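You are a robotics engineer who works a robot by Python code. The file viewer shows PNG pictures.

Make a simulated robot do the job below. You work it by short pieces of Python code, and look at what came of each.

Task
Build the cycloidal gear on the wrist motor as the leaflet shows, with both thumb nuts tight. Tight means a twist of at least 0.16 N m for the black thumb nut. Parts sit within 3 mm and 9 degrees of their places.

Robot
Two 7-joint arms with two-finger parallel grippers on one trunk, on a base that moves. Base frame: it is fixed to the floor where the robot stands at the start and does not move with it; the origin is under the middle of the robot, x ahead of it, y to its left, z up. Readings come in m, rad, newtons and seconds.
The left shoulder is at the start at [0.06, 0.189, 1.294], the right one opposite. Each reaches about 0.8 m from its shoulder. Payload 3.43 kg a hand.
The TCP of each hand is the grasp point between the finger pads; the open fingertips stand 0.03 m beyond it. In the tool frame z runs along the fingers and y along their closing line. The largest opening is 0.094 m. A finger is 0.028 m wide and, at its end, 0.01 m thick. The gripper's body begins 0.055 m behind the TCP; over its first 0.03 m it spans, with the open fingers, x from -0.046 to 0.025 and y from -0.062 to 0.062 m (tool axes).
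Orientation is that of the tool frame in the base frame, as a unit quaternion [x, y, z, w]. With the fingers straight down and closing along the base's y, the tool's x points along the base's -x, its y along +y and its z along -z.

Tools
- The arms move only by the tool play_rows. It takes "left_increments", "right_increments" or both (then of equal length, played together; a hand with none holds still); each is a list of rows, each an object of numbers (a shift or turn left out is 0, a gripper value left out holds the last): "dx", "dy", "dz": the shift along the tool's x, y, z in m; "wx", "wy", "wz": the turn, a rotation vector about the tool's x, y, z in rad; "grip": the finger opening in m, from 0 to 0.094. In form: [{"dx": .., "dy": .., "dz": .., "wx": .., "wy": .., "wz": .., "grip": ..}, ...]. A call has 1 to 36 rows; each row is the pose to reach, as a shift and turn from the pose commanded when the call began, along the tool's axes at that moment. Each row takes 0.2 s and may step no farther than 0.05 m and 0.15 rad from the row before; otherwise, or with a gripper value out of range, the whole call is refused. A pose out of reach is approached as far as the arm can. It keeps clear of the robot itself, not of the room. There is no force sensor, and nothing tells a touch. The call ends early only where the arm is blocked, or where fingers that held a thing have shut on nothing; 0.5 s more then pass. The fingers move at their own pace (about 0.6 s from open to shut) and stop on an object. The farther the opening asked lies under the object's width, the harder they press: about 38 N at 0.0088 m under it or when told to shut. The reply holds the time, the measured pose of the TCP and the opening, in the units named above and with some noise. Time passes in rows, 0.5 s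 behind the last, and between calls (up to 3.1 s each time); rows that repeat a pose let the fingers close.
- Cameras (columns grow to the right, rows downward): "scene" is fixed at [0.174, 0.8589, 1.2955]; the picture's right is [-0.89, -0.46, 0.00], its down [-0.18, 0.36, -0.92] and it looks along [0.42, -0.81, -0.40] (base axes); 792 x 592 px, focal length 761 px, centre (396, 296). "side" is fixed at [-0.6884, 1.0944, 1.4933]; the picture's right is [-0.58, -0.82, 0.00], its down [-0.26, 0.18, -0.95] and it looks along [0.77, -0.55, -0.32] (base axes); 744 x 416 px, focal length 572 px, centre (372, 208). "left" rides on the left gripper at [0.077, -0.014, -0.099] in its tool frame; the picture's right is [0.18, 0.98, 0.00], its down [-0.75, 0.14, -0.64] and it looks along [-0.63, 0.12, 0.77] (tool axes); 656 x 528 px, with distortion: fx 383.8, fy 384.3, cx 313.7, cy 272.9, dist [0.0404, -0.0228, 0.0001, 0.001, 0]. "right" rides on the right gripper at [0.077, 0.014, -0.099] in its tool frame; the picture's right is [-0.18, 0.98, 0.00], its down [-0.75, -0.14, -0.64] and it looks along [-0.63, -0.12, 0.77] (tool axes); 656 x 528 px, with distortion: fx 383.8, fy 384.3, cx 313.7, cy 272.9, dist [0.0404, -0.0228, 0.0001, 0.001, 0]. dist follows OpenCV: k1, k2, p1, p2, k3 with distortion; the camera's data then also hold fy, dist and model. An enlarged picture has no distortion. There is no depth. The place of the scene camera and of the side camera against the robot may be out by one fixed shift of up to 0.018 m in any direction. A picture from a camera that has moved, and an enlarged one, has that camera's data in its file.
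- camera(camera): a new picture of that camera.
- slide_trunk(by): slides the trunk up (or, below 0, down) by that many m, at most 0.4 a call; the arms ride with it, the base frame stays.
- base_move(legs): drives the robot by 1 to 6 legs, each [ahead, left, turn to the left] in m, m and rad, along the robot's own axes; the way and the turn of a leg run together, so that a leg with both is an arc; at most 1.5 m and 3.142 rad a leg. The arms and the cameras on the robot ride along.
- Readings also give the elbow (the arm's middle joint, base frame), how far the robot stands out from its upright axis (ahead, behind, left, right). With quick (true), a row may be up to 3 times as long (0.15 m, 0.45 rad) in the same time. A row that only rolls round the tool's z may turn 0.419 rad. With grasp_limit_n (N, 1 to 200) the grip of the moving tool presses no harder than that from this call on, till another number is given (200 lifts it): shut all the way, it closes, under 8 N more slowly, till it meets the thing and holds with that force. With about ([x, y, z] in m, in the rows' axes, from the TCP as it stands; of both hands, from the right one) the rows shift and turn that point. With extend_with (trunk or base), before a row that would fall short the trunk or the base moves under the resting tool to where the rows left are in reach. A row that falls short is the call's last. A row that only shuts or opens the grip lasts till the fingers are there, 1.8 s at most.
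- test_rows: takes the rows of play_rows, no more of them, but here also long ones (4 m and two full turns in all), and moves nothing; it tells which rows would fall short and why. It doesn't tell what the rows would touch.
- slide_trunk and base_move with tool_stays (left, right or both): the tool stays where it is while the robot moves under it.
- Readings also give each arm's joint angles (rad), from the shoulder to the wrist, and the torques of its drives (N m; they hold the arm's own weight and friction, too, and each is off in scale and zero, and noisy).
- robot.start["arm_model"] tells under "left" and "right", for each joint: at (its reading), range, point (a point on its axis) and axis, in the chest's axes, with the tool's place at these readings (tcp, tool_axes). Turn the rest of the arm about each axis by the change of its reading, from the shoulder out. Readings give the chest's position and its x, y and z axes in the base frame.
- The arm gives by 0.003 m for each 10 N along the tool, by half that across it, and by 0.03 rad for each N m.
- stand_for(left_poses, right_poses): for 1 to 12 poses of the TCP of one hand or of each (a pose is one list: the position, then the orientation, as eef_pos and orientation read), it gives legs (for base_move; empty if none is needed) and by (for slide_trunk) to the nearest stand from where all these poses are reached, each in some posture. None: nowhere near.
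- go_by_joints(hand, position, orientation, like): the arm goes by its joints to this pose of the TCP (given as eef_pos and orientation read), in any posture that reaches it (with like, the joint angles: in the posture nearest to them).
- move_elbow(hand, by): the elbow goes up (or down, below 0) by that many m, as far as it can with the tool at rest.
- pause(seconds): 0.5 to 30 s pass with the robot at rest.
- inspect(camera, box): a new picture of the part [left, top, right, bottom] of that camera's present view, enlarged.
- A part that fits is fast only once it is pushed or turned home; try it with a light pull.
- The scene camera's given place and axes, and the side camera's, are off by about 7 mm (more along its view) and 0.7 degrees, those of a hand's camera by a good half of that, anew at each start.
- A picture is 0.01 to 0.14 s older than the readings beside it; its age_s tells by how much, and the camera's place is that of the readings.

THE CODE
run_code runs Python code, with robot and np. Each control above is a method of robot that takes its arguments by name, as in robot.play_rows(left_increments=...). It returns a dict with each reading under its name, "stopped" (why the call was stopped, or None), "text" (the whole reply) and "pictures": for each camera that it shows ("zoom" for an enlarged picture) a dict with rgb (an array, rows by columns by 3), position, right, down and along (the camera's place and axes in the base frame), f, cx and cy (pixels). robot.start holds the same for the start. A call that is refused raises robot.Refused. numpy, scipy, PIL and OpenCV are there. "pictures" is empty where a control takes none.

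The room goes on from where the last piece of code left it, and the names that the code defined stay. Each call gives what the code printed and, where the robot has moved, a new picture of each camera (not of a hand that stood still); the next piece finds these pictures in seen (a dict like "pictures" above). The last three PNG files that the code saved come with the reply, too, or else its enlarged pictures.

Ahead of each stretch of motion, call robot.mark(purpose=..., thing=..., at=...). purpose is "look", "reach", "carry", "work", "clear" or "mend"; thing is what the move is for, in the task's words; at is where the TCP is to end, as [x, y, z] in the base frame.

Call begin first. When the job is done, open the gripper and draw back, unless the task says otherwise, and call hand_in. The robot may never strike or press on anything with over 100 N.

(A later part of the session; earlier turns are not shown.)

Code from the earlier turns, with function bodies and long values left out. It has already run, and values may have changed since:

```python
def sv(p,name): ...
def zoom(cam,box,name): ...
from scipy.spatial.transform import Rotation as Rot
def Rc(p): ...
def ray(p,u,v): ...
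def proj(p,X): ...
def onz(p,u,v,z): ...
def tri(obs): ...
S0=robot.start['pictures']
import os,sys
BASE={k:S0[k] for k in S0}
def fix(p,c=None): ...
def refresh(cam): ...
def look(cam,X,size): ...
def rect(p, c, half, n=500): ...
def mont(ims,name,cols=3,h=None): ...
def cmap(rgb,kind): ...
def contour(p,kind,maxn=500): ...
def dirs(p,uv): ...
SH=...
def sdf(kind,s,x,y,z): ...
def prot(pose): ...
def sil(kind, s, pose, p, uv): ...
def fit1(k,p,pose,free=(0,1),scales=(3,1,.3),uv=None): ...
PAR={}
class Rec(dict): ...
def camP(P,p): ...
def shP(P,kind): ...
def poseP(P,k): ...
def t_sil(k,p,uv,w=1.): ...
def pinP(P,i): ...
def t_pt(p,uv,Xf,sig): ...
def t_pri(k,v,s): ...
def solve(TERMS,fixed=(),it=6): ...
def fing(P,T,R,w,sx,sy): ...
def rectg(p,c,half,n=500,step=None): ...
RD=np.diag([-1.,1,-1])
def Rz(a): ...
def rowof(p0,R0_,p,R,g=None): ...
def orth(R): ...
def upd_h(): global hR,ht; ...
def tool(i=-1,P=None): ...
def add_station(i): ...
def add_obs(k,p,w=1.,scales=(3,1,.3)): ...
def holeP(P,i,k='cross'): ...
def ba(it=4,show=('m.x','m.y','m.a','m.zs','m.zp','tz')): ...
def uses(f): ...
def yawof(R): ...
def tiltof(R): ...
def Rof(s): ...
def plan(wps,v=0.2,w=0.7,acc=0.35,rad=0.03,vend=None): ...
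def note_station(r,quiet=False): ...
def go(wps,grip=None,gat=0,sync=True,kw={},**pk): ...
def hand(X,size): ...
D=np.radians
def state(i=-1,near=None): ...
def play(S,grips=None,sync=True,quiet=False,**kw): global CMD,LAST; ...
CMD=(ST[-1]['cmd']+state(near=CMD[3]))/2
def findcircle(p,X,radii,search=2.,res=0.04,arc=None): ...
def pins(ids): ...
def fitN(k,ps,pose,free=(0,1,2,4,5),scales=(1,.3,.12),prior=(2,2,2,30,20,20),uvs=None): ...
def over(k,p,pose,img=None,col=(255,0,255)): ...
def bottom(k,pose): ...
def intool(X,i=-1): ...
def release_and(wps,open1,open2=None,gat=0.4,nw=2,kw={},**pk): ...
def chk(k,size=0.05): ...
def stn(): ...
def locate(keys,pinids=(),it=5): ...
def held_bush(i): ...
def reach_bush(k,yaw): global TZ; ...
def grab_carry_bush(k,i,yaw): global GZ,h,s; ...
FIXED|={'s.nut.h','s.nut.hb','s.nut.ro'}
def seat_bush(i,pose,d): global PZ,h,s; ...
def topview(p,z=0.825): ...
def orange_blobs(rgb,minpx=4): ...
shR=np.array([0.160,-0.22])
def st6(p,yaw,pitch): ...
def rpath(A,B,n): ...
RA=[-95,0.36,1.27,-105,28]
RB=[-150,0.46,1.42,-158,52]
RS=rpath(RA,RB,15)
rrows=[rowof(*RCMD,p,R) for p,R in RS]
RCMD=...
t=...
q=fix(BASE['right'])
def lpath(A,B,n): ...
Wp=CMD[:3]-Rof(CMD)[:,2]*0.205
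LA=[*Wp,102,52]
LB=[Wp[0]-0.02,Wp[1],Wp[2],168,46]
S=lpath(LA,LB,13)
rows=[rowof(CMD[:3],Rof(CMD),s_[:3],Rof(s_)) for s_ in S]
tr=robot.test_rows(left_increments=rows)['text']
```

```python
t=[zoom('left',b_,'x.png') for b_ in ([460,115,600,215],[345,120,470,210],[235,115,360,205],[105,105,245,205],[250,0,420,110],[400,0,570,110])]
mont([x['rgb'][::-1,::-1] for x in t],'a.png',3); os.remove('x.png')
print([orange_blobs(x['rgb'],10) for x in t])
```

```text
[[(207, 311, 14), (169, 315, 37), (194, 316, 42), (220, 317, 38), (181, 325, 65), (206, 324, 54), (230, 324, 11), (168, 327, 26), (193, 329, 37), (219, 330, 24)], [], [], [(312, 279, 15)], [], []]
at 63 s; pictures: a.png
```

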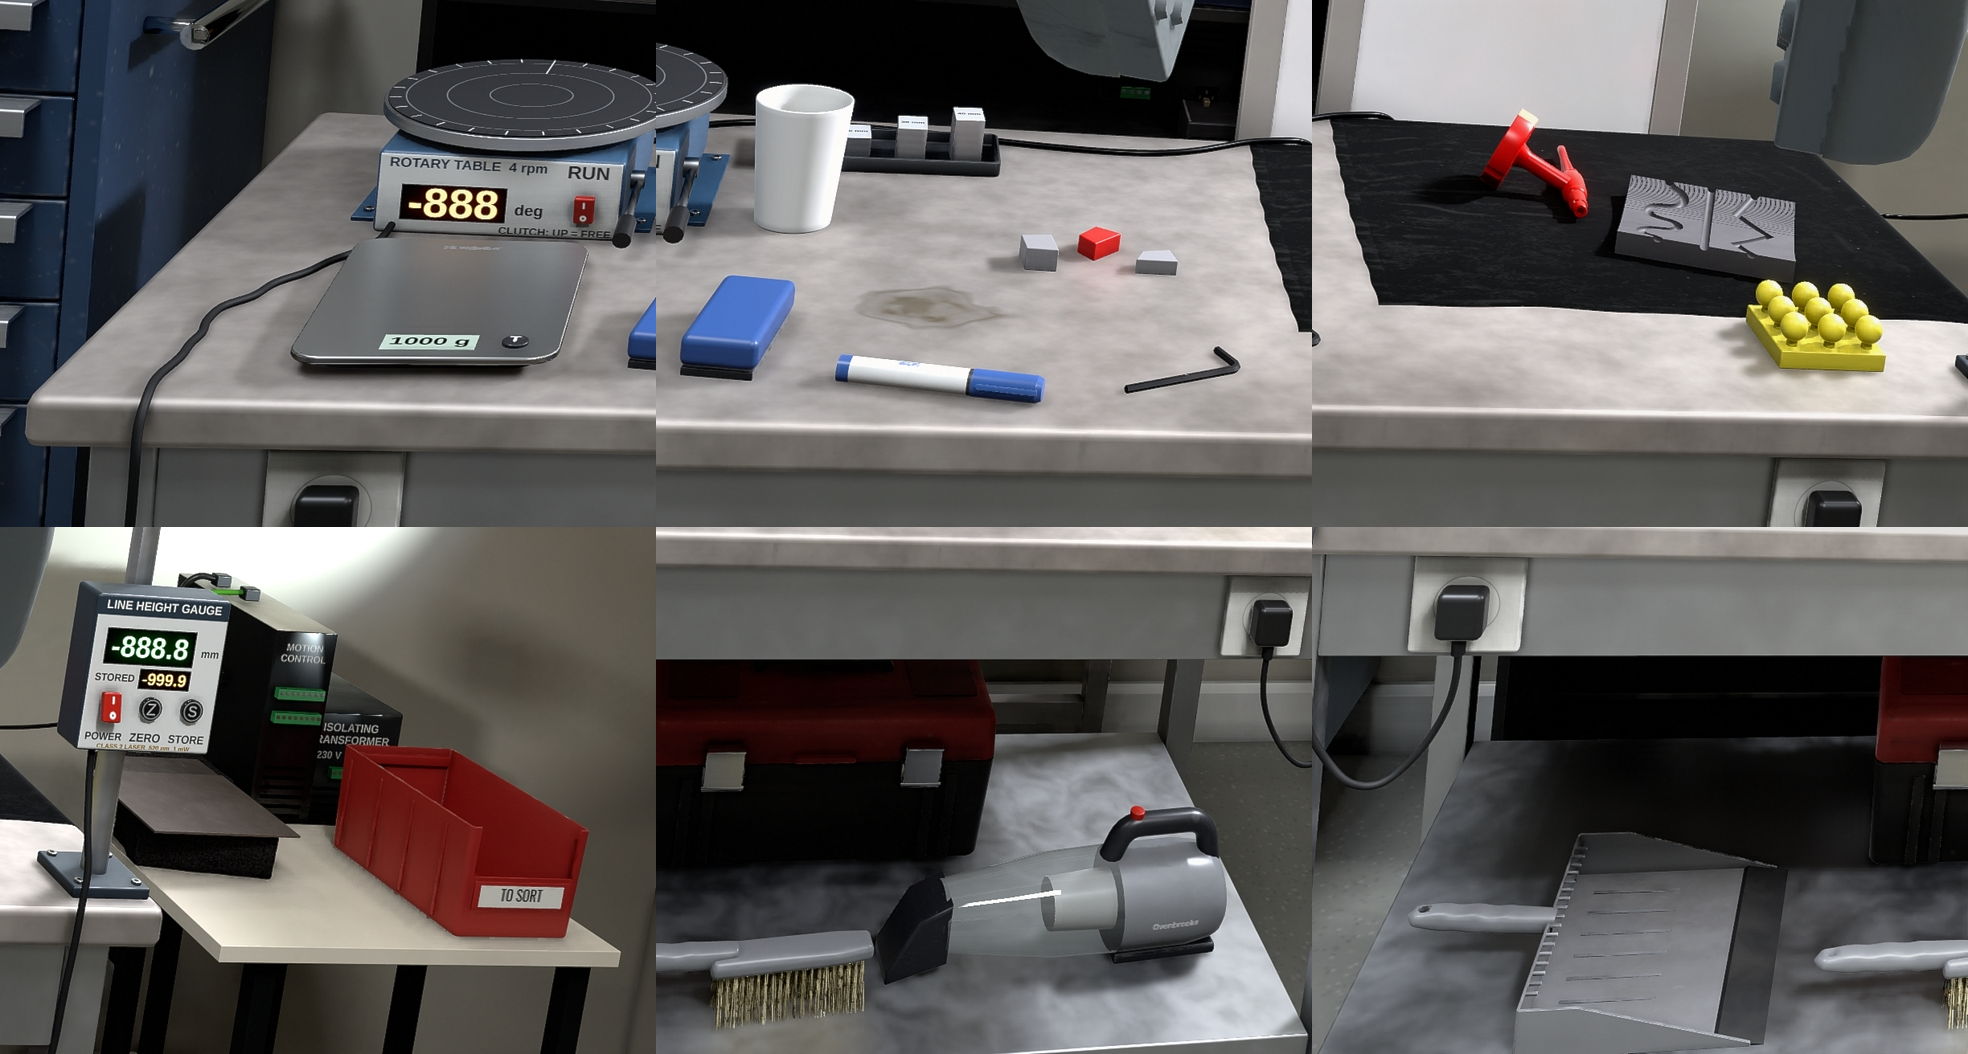

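```python
tg=st6([0.60,0.44,1.16],D(78),D(12))
robot.mark(purpose='look',thing='orange cam',at=list(tg[:3]))
r=robot.go_by_joints(hand='left',position=[float(x) for x in tg[:3]],orientation=[float(x) for x in Rot.from_matrix(Rof(tg)).as_quat()],like=[1.2,0.45,0.3,1.8,0,0.4,0.6])
print(r['stopped']); CMD=tg.copy(); LAST=r; note_station(r); print(orange_blobs(BASE['left']['rgb'],8))
```

```text
None
st25 t=66.1 at [ 600.6  439.1 1159.8] yaw 77.81 err [ 0.6 -0.9 -0.2 -3.3  0.8  1.2] eef-cam [-0.4  0.3  0.1] w 0.0358 
   q [1.159, 0.342, 0.372, 1.684, -0.223, 0.581, 0.782] tau [-0.66, -11.2, -8.96, -3.41, 0.03, -0.22, -0.3] chest z 1.2904
[(422, 79, 385), (423, 98, 37), (409, 102, 15), (408, 118, 19), (419, 157, 28), (584, 384, 11)]
at 66 s; pictures: scene, left, side
```

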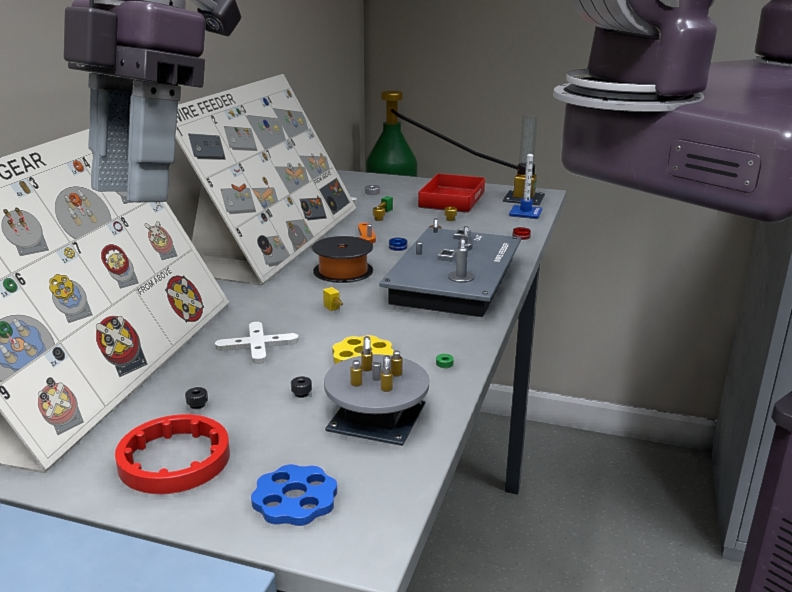

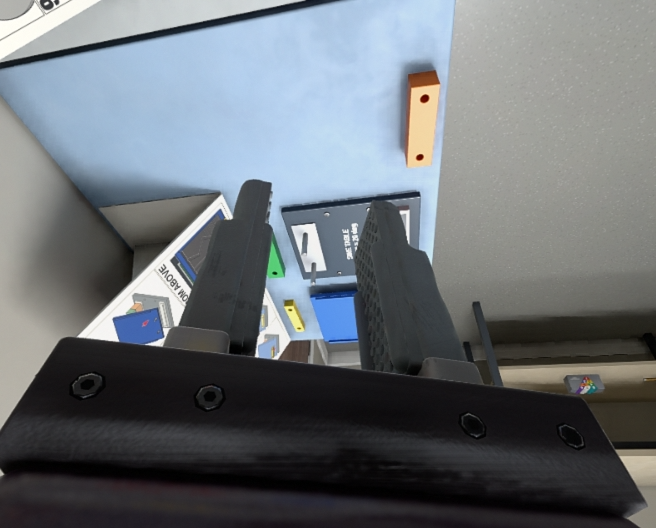

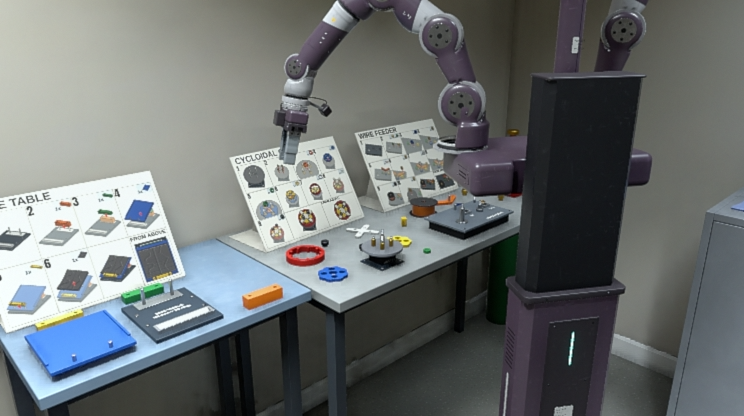

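```python
RC=[-125,0.47,1.36,-112,25]
RS=rpath(RB,RC,11); rrows=[rowof(*RCMD,p,R,0.02) for p,R in RS]
tr=robot.test_rows(right_increments=rrows)['text']; print(tr)
assert tr.startswith('every row')
robot.mark(purpose='look',thing='orange cam',at=[0.63,-0.44,1.2])
r=robot.play_rows(right_increments=rrows); LAST=r; RCMD=RS[-1]; print(r['stopped'],r['right_joint angles'])
pc=refresh('right'); bl=orange_blobs(pc['rgb'],4); print(bl)
t=[pc]+[zoom('right',b_,'x.png') for b_ in ([0,0,330,270],[320,0,656,270],[150,0,480,200])]
mont([x['rgb'][::-1,::-1] for x in t],'a.png',2); os.remove('x.png')
```

```text
every row is in reach
None [1.819, 0.351, -0.171, 1.676, 0.147, 0.869, -0.337]
[]
at 69 s; pictures: scene, right, side, a.png
```

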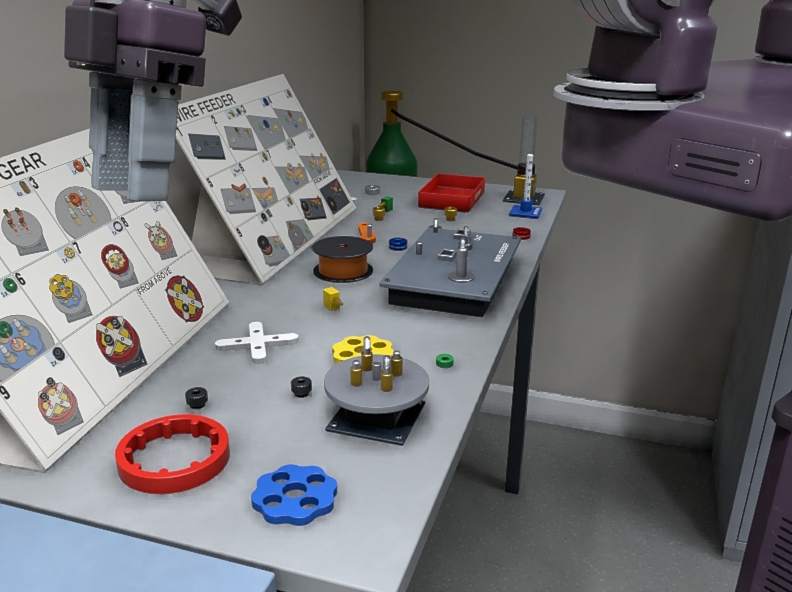

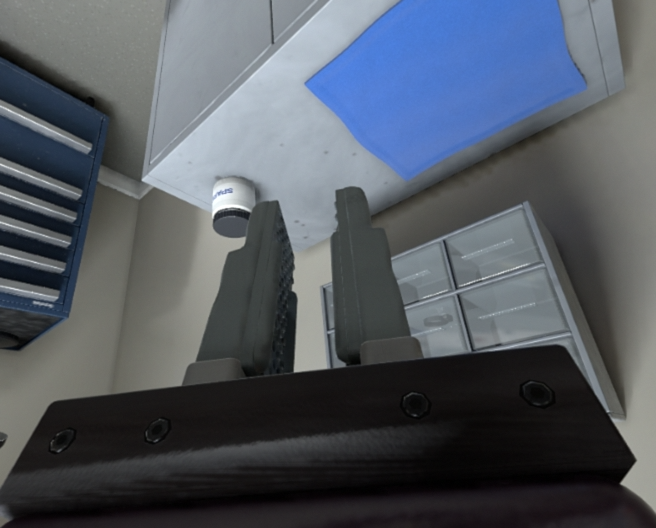

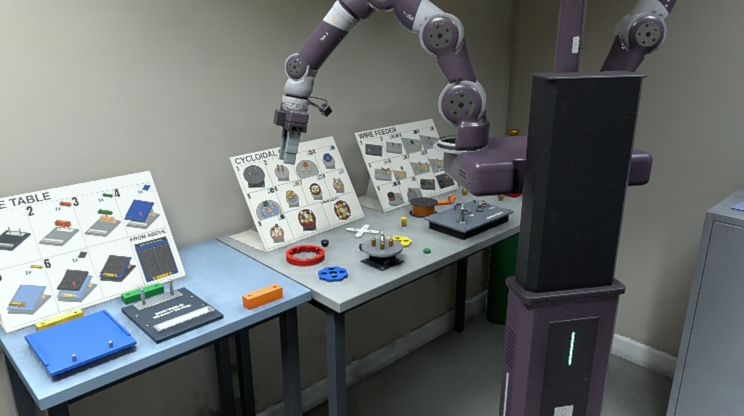

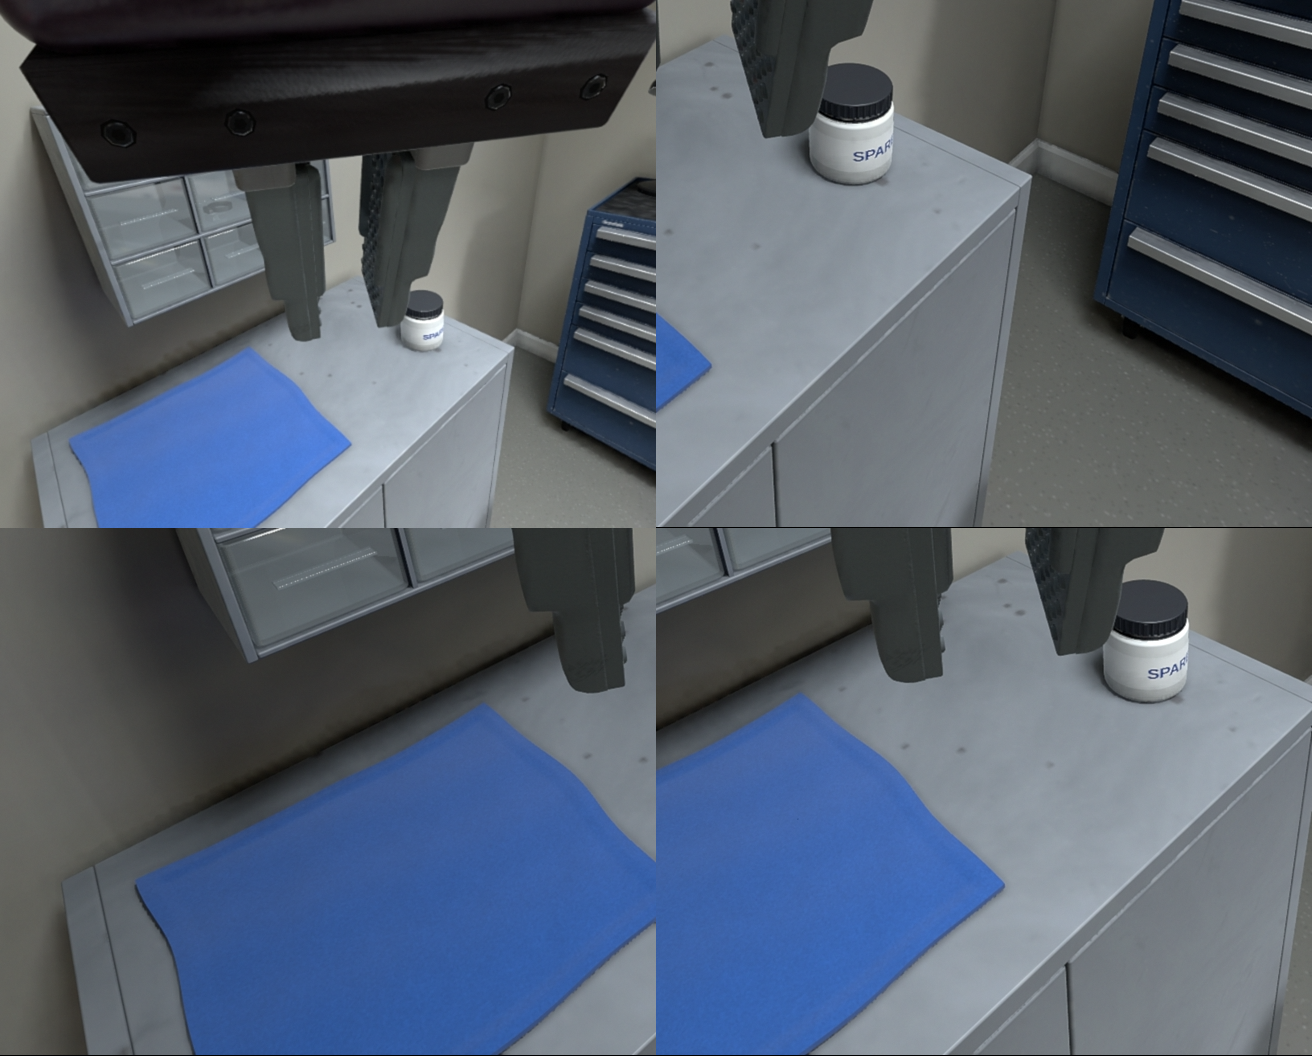

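```python
t=[zoom('right',b_,'x.png') for b_ in ([400,290,480,355],[380,190,600,360])]
mont([x['rgb'][::-1,::-1] for x in t],'b.png',2)
RDd=[-25,0.52,1.2,5,0]
RS=rpath(RC,RDd,30); rrows=[rowof(*RCMD,p,R) for p,R in RS]
tr=robot.test_rows(right_increments=rrows)['text']; print(tr)
assert tr.startswith('every row')
robot.mark(purpose='look',thing='orange cam',at=list(RS[-1][0]))
r=robot.play_rows(right_increments=rrows); LAST=r; RCMD=RS[-1]; print(r['stopped'],r['right_joint angles'])
pc=refresh('right'); bl=orange_blobs(pc['rgb'],4); print(bl)
t=[zoom('right',b_,'x.png') for b_ in ([0,60,300,380],[350,60,656,350])]
mont([x['rgb'][::-1,::-1] for x in t],'a.png',2); os.remove('x.png')
```

```text
right hand would fall short: row 13, 14, 15, 16, 17, 18, 19, 20, 21, 22, 23, 24, 25, 26, 27, 28, 29, 30 (row 13: joint 6 at its end (1 is at the shoulder); short by 0.01 m and 0.017 rad; the last pose is in reach with the trunk moved by 0.1 m; with extend_with the robot looks for a place from which the rows are in reach)
Traceback (most recent call last):
  File "code46", line 7, in <module>
    assert tr.startswith('every row')
           ~~~~~~~~~~~~~^^^^^^^^^^^^^
AssertionError
at 69 s; pictures: scene, side, x.png, b.png
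```

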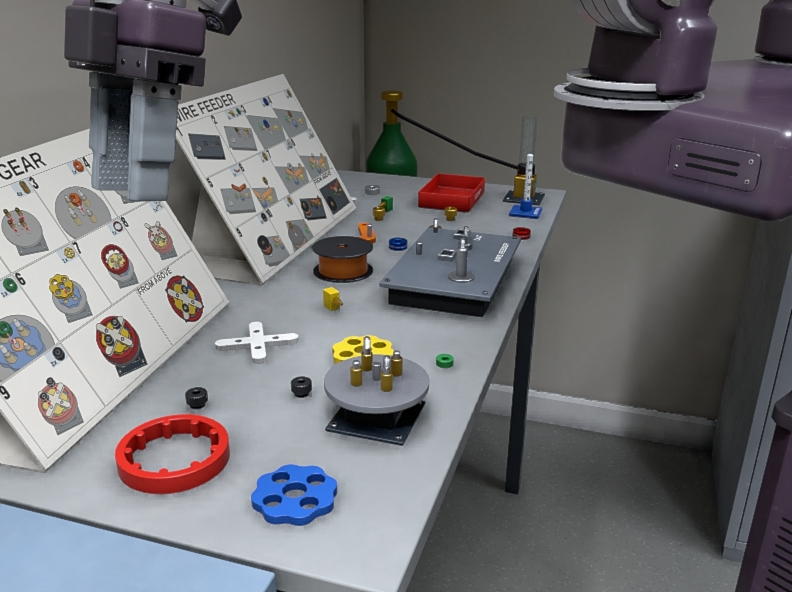

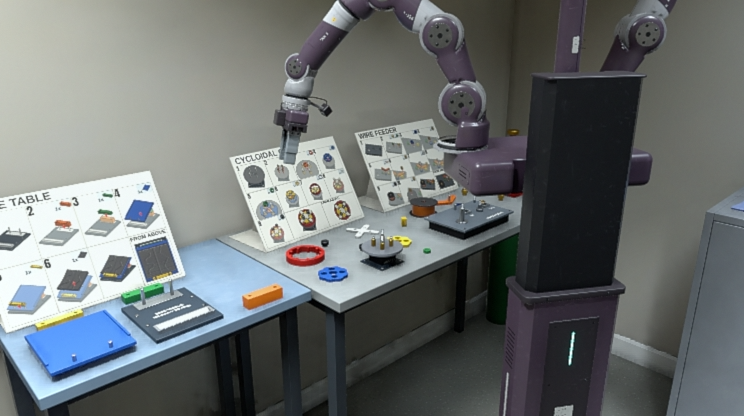

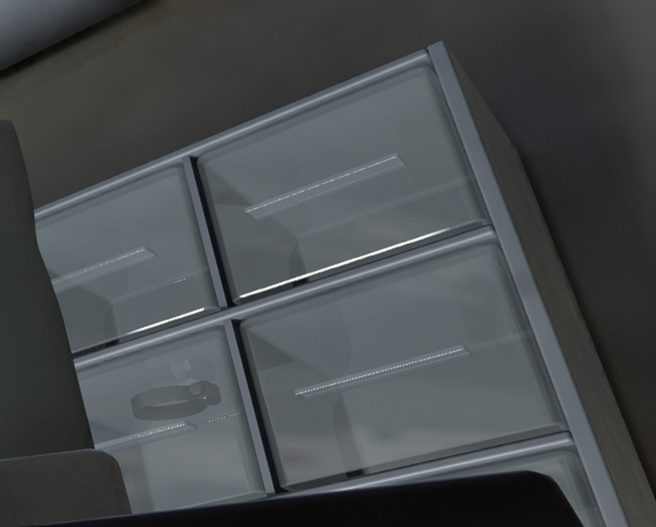

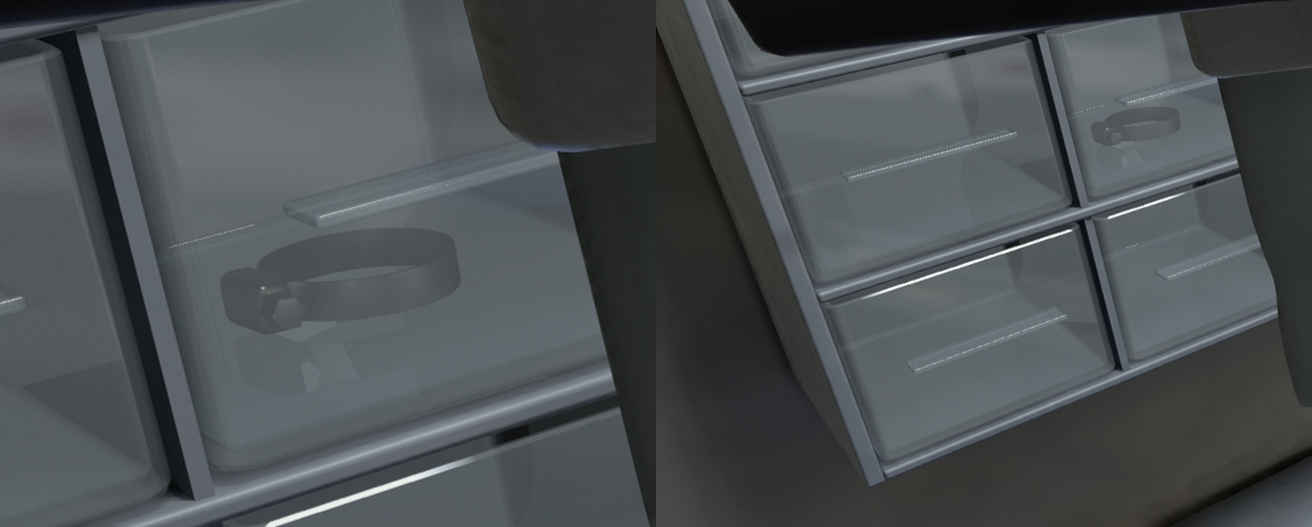

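```python
os.remove('x.png')
RE=[-95,0.48,1.52,-98,60]
RS=rpath(RC,RE,11); rrows=[rowof(*RCMD,p,R) for p,R in RS]
tr=robot.test_rows(right_increments=rrows)['text']; print(tr)
assert tr.startswith('every row')
robot.mark(purpose='look',thing='orange cam',at=list(RS[-1][0]))
r=robot.play_rows(right_increments=rrows); LAST=r; RCMD=RS[-1]; print(r['stopped'],r['right_joint angles'])
pc=refresh('right'); bl=orange_blobs(pc['rgb'],4); print(bl)
t=[pc,zoom('right',[60,0,400,240],'x.png')]
mont([x['rgb'][::-1,::-1] for x in t],'a.png',2); os.remove('x.png')
```

```text
every row is in reach
None [1.216, 0.101, -0.202, 1.749, -0.175, 0.457, 0.204]
[]
at 72 s; pictures: scene, right, side, a.png
```

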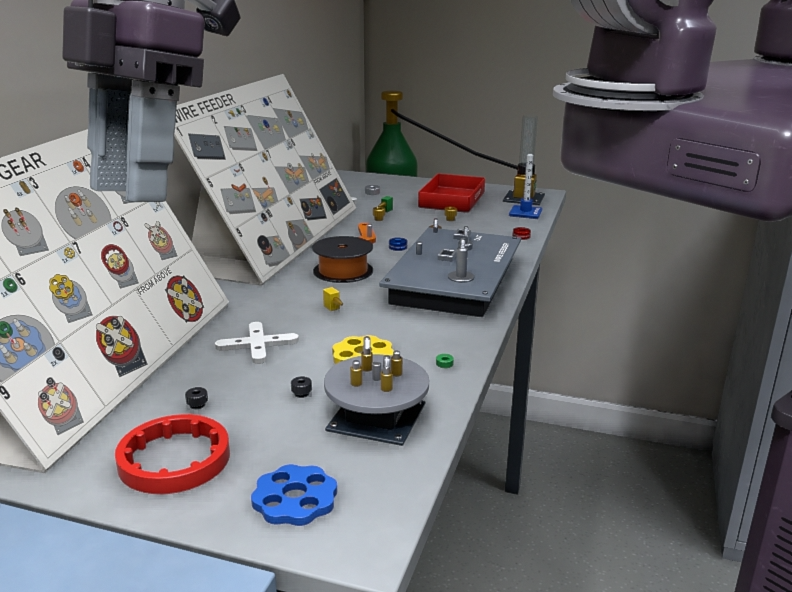

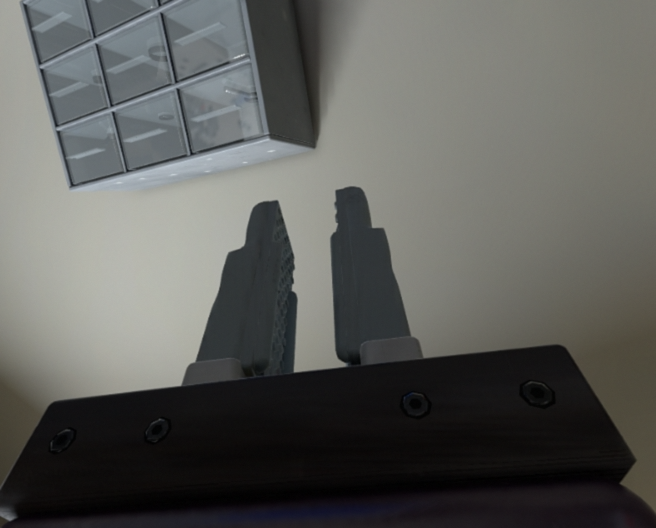

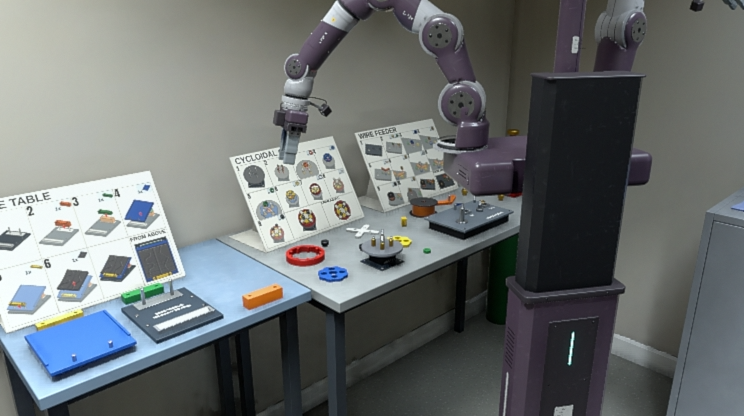

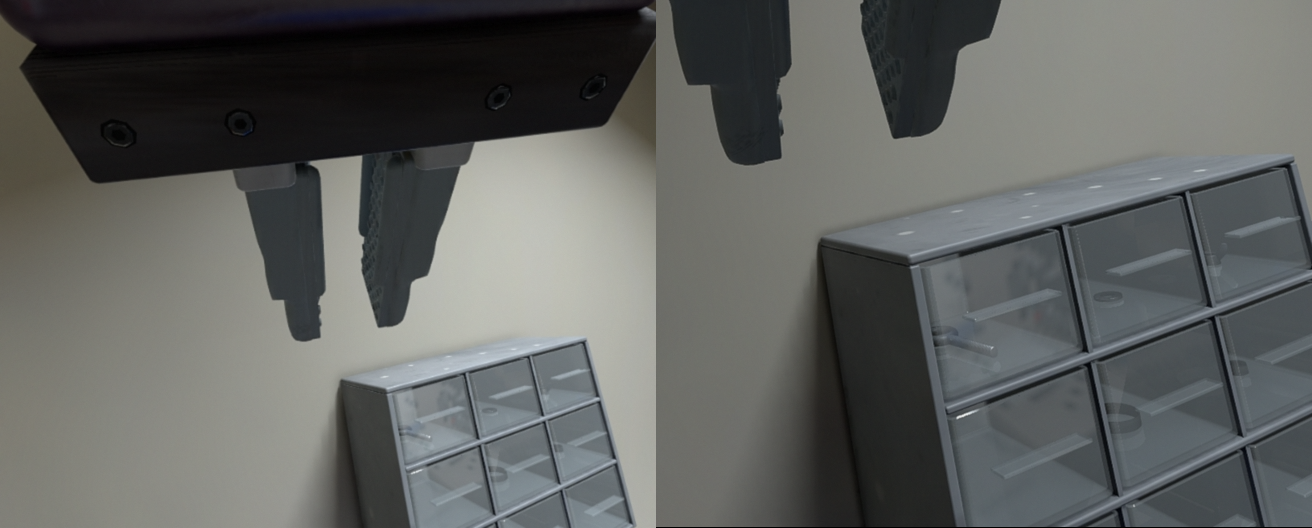

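```python
t=[zoom('right',b_,'x.png') for b_ in ([190,65,270,130],[130,90,200,145],[65,105,135,160],[55,55,125,110],[20,0,110,70],[100,0,200,80])]
mont([x['rgb'][::-1,::-1] for x in t],'b.png',3)
RDd=[-25,0.50,1.18,5,4]
RS=rpath(RE,RDd,27); rrows=[rowof(*RCMD,p,R) for p,R in RS]
tr=robot.test_rows(right_increments=rrows)['text']; print(tr)
if tr.startswith('every row'):
    robot.mark(purpose='look',thing='orange cam',at=list(RS[-1][0]))
    r=robot.play_rows(right_increments=rrows); LAST=r; RCMD=RS[-1]; print(r['stopped'],r['right_joint angles'])
    pc=refresh('right'); bl=orange_blobs(pc['rgb'],4); print(bl)
    t=[zoom('right',b_,'x.png') for b_ in ([0,60,300,380],[350,60,656,350])]
    mont([x['rgb'][::-1,::-1] for x in t],'a.png',2)
os.remove('x.png')
```

```text
every row is in reach
None [0.051, 0.745, 0.002, 1.381, 0.047, 0.955, -0.571]
[(532, 138, 824), (555, 169, 85), (416, 197, 1807), (568, 233, 21), (402, 279, 36), (417, 280, 29), (303, 316, 113), (574, 315, 73), (592, 316, 55)]
at 79 s; pictures: scene, right, side, b.png, a.png
```

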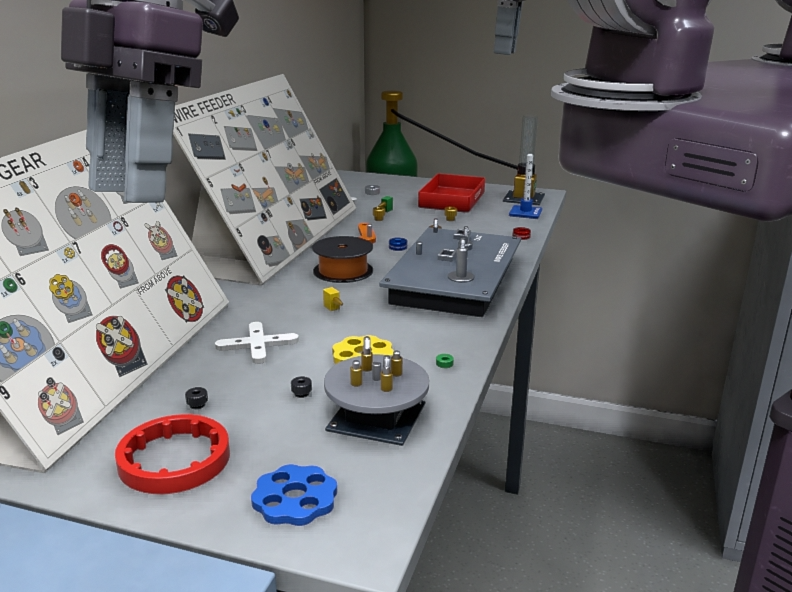

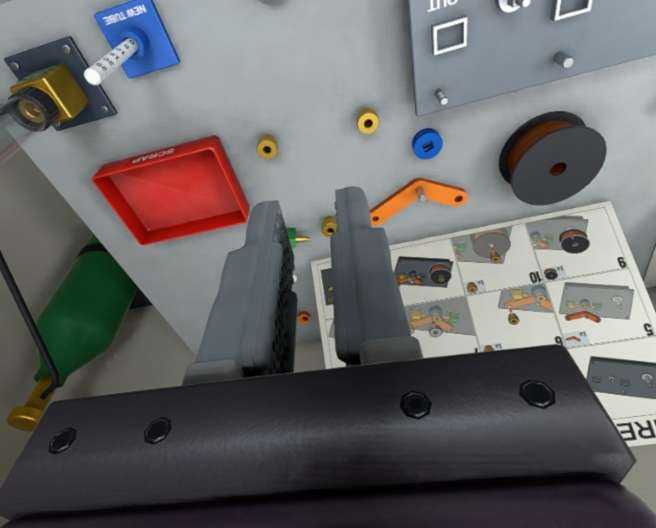

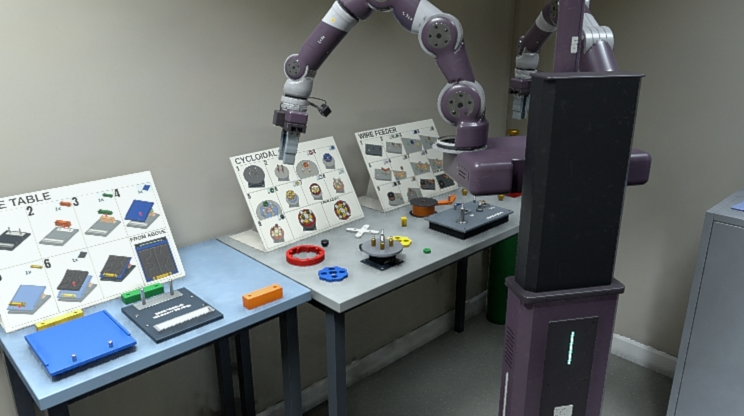

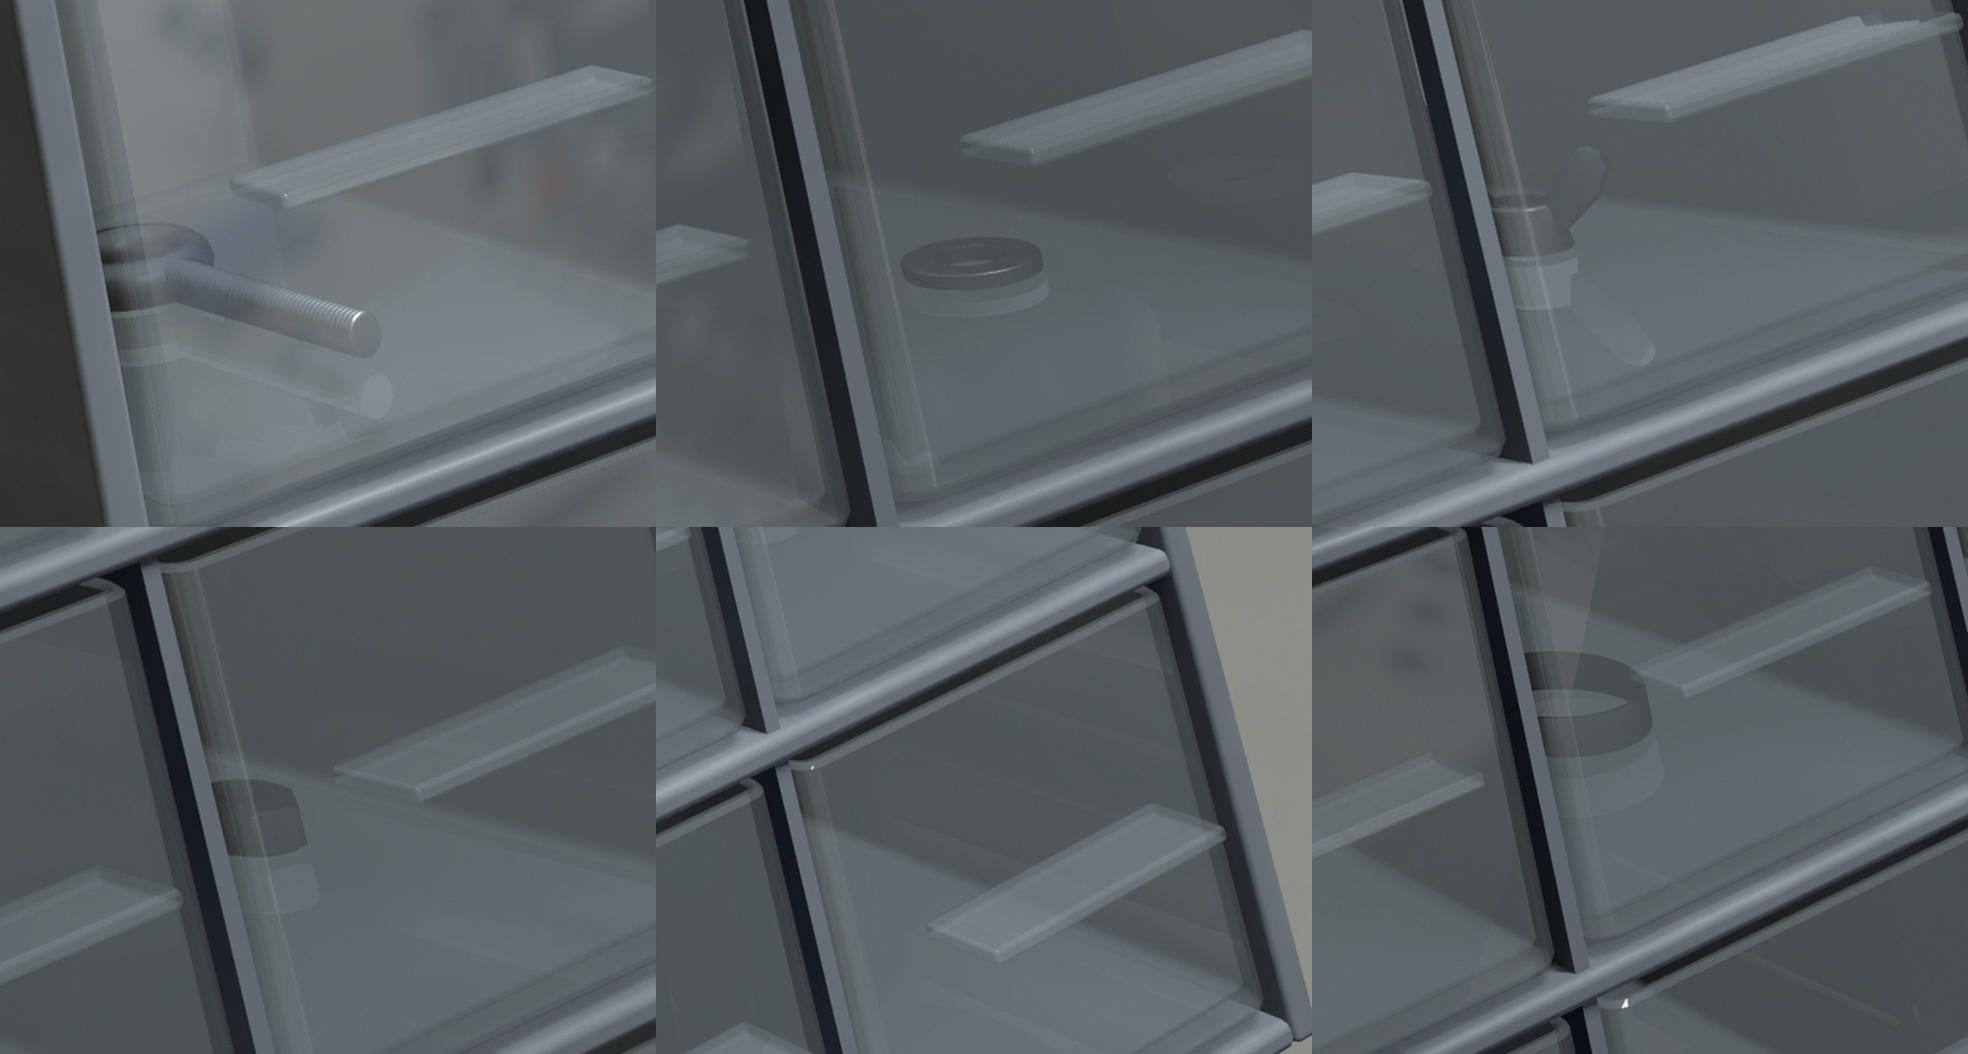

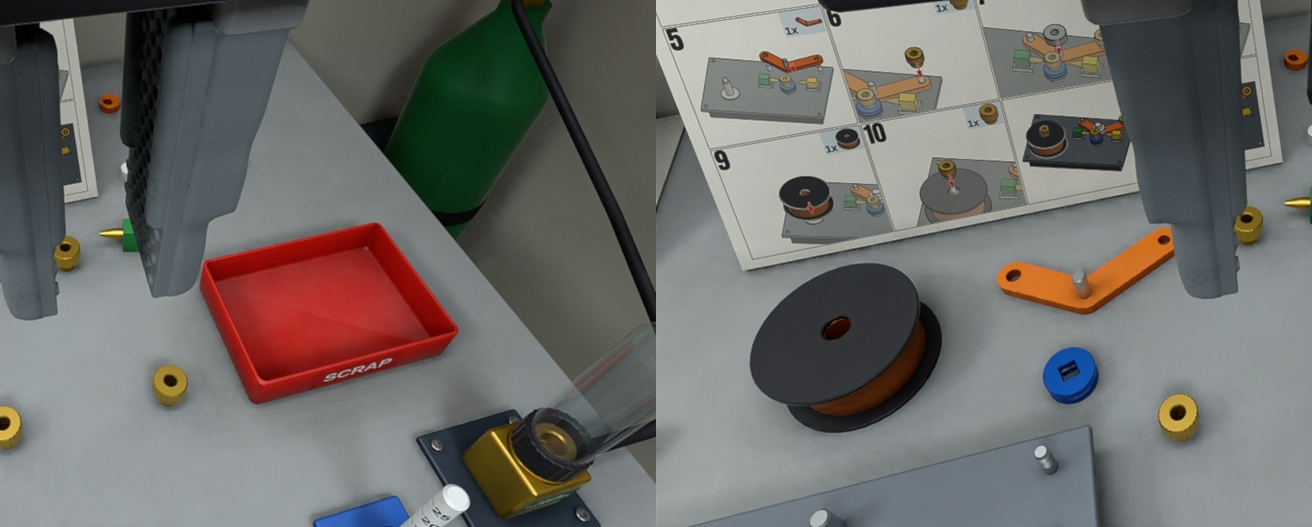

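```python
TZ=PAR['tz']*1e-3
q=fix(BASE['right']); Xo=onz(q,303.5,317,TZ+.01); print(Xo)
po=look('right',Xo,0.04); p2=zoom('right',[255,235,375,380],'x.png'); os.remove('x.png'); RV=BASE['right']
print('leaflet corner',onz(q,311,261,TZ+.004),'white',onz(q,294,279,TZ+.008),'tube',tri([(q,93,76),(fix(BASE['scene']),530,155)]),'flow top',onz(q,34,106,TZ+.08),'table end',onz(q,0,131,TZ),onz(q,196,357,TZ))
o,d_=ray(fix(BASE['scene']),529,116); print('flowmeter top',o+d_*((-0.70-o[1])/d_[1]))
d0=fix(S0['side']); s0=fix(S0['scene']); print('leaflet top',tri([(s0,284,74),(d0,432,119)]), 'leg',onz(s0,512,493,0),'post',tri([(s0,462,239),(d0,464,203)]),'valve',tri([(s0,393,93),(d0,513,131)]))
mont([po,p2,rectg(po,Xo,.02)],'a.png',3)
for yaw in (0,):
    qq=[float(x) for x in Rot.from_matrix(Rz(D(yaw))@RD).as_quat()]
    ps=[[float(Xo[0]),float(Xo[1]),z]+qq for z in (0.853,0.95)]
    print('R',robot.stand_for(right_poses=ps)['text']); print('L',robot.stand_for(left_poses=ps)['text'])
print(LAST['text'])
```

```text
[ 1.0498 -0.4931  0.8296]
leaflet corner [ 0.923  -0.4654  0.8236] white [ 0.9553 -0.4968  0.8276] tube (array([ 0.6046, -0.6032,  0.9402]), [0.0005, 0.0005]) flow top [ 0.6331 -0.6925  0.8996] table end [ 0.6798 -0.8076  0.8196] [ 1.161  -0.7281  0.8196]
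flowmeter top [ 0.6419 -0.7     0.9973]
leaflet top (array([ 1.0629, -0.4354,  1.0847]), [0.0002, 0.0002]) leg [ 0.6273 -0.7577  0.    ] post (array([ 0.5642, -0.1453,  0.9171]), [0.0012, 0.0012]) valve (array([ 1.073 , -0.9331,  0.9783]), [0.001, 0.001])
R legs: [[0.45, -0.075, 0.0], [0.0, 0.0, 0.524]]
by: 0.0
L legs: [[0.45, -0.3, 0.0], [0.0, 0.0, -0.262]]
by: -0.1
t: 78.8
left_eef_pos: [0.6027, 0.4389, 1.1591]
left_orientation: [-0.624, 0.774, 0.067, 0.081]
left_gripper_width: 0.0358
left_joint angles: [1.161, 0.344, 0.37, 1.684, -0.22, 0.579, 0.777]
left_joint torques: [-0.76, -11.89, -8.99, -3.67, -0.01, -0.15, -0.26]
left_elbow: [0.4404, 0.2553, 1.5359]
right_eef_pos: [0.6117, -0.4311, 1.1808]
right_orientation: [-0.044, 0.998, 0.003, 0.034]
right_gripper_width: 0.0202
right_joint angles: [0.051, 0.745, 0.002, 1.381, 0.047, 0.955, -0.571]
right_joint torques: [0.14, -16.07, -10.31, -5.05, -0.03, 0.03, -0.06]
right_elbow: [0.3726, -0.3231, 1.5004]
right joints allow a turn about the tool's z of: [3.491, -2.443]
trunk travel left (down, up): [-0.863, 0.127]
robot x, y, heading: [0.1747, -0.0221, -0.402]
stands out: [0.607, 0.257, 0.627, 0.266]
chest position: [0.1781, -0.0196, 1.2887]
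chest axes: [[0.9186, -0.3951, -0.0014], [0.3951, 0.9186, -0.001], [0.0017, 0.0004, 1.0]]
at 79 s; pictures: scene, side, a.png
```

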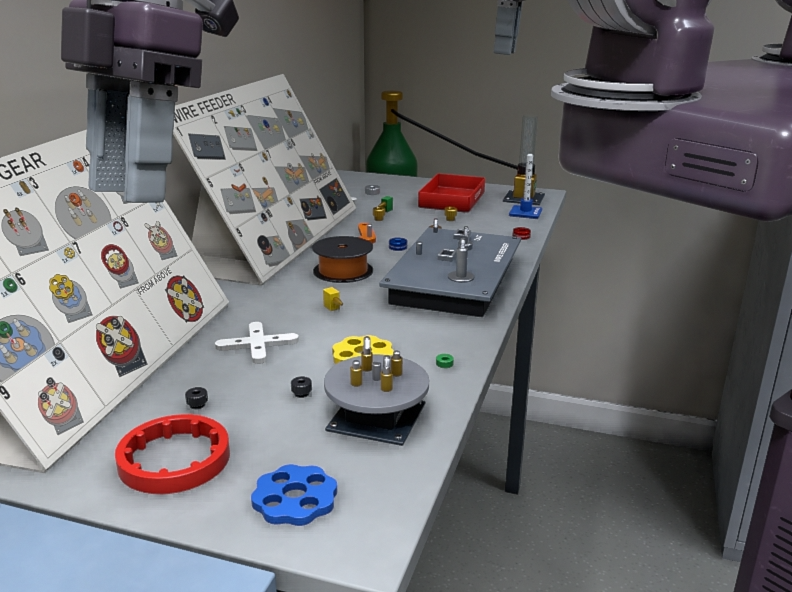

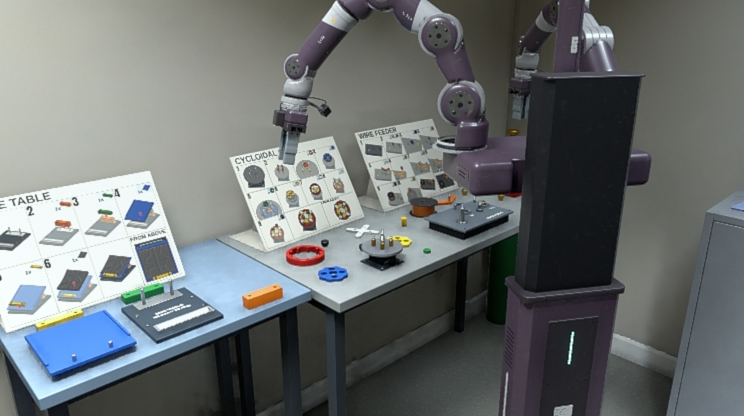

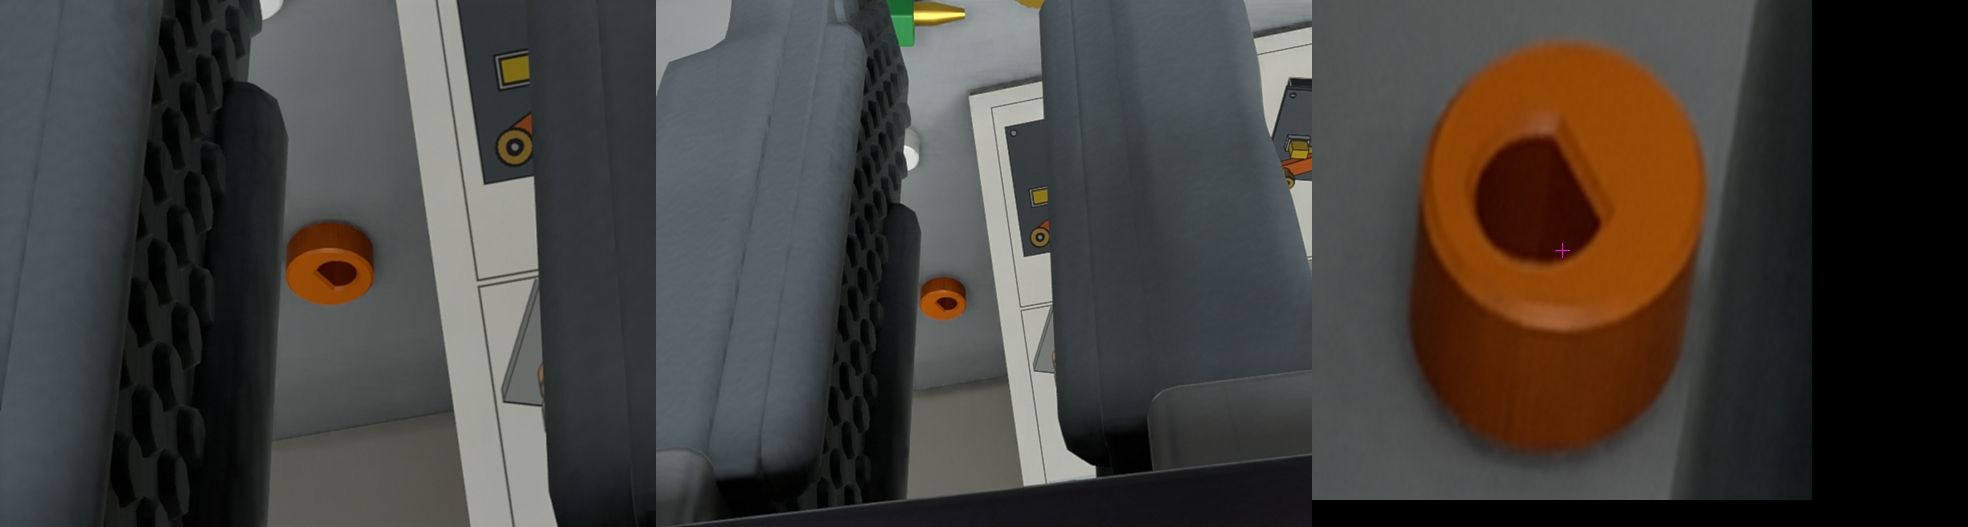

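```python
for n_,v_ in SH['green'].items():
    if n_!='ex': PAR[f's.orange.{n_}']=v_; SH['orange'][n_]=v_
pose,u,e=fit1('orange',po,[1.055,-0.493,TZ+.01,D(-61.2)]); print(pose,len(u),e)
PAR['orange.x'],PAR['orange.y'],PAR['orange.a']=pose[0]*1e3,pose[1]*1e3,D(-61.2)*1e3
FIXED|={f's.orange.{n_}' for n_ in SH['orange']}
n=16; Ls=[];Rs=[]
A=np.r_[RCMD[0],5,4]; B=np.r_[0.428,-0.055,1.22,78,25]; LA=np.r_[CMD[:3],78,12]; LB=np.r_[0.642,0.199,1.13,46,0]
for i in range(1,n+1):
    t=i/n; u=t*t*(3-2*t); x=A+(B-A)*u; Rs.append(st6(x[:3],D(x[3]),D(x[4]))); x=LA+(LB-LA)*u; Ls.append(st6(x[:3],D(x[3]),D(x[4])))
lrows=[rowof(CMD[:3],Rof(CMD),s_[:3],Rof(s_)) for s_ in Ls]; rrows=[rowof(*RCMD,s_[:3],Rof(s_)) for s_ in Rs]
tr=robot.test_rows(left_increments=lrows,right_increments=rrows)['text']; print(tr)
def leg_to(x,y,h):
    x0,y0,h0=LAST['robot x, y, heading']; th=h-h0; v=Rz(-(h0+th/2))@np.array([x-x0,y-y0,0])/np.sinc(th/2/np.pi); return [float(v[0]),float(v[1]),float(th)]
if tr.startswith('every row'):
    robot.mark(purpose='reach',thing='orange cam',at=[float(pose[0]),float(pose[1]),0.856])
    r=robot.play_rows(left_increments=lrows,right_increments=rrows); LAST=r; print(r['stopped'])
    assert not r['stopped']
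    r=robot.base_move(legs=[leg_to(0.37,-0.42,-1.0)]); LAST=r; print(r['text'])
    note_station(r,True); CMD=state(); print(CMD)
```

```text
[ 1.0556 -0.4934  0.8296 -1.0681] 256 0.04220529255670513
every row is in reach
None
t: 86.3
left_eef_pos: [0.8831, -0.4894, 1.1307]
left_orientation: [-0.111, 0.994, 0.001, 0.0]
left_gripper_width: 0.0358
left_joint angles: [0.613, 0.229, 0.485, 1.855, 0.002, 0.571, 0.597]
left_joint torques: [-0.45, -10.18, -8.09, -2.84, 0.05, 0.03, -0.28]
left_elbow: [0.7184, -0.4243, 1.5482]
right_eef_pos: [0.5609, -0.5846, 1.2236]
right_orientation: [-0.37, 0.903, 0.082, 0.201]
right_gripper_width: 0.0202
right_joint angles: [-0.702, -0.005, 0.216, 2.264, 0.749, 0.574, -1.684]
right_joint torques: [-0.22, -7.36, -6.86, -4.17, 0.23, 0.06, -0.05]
right_elbow: [0.3096, -0.5864, 1.6035]
trunk travel left (down, up): [-0.865, 0.125]
robot x, y, heading: [0.3708, -0.4132, -0.991]
stands out: [0.397, 0.255, 0.439, 0.28]
chest position: [0.3735, -0.4165, 1.2938]
chest axes: [[0.5488, -0.8359, -0.0015], [0.8359, 0.5488, -0.0006], [0.0013, -0.001, 1.0]]
[ 0.8822 -0.4896  1.1303  0.2216  0.0012  0.0004]
at 86 s; pictures: scene, right, left, side
```

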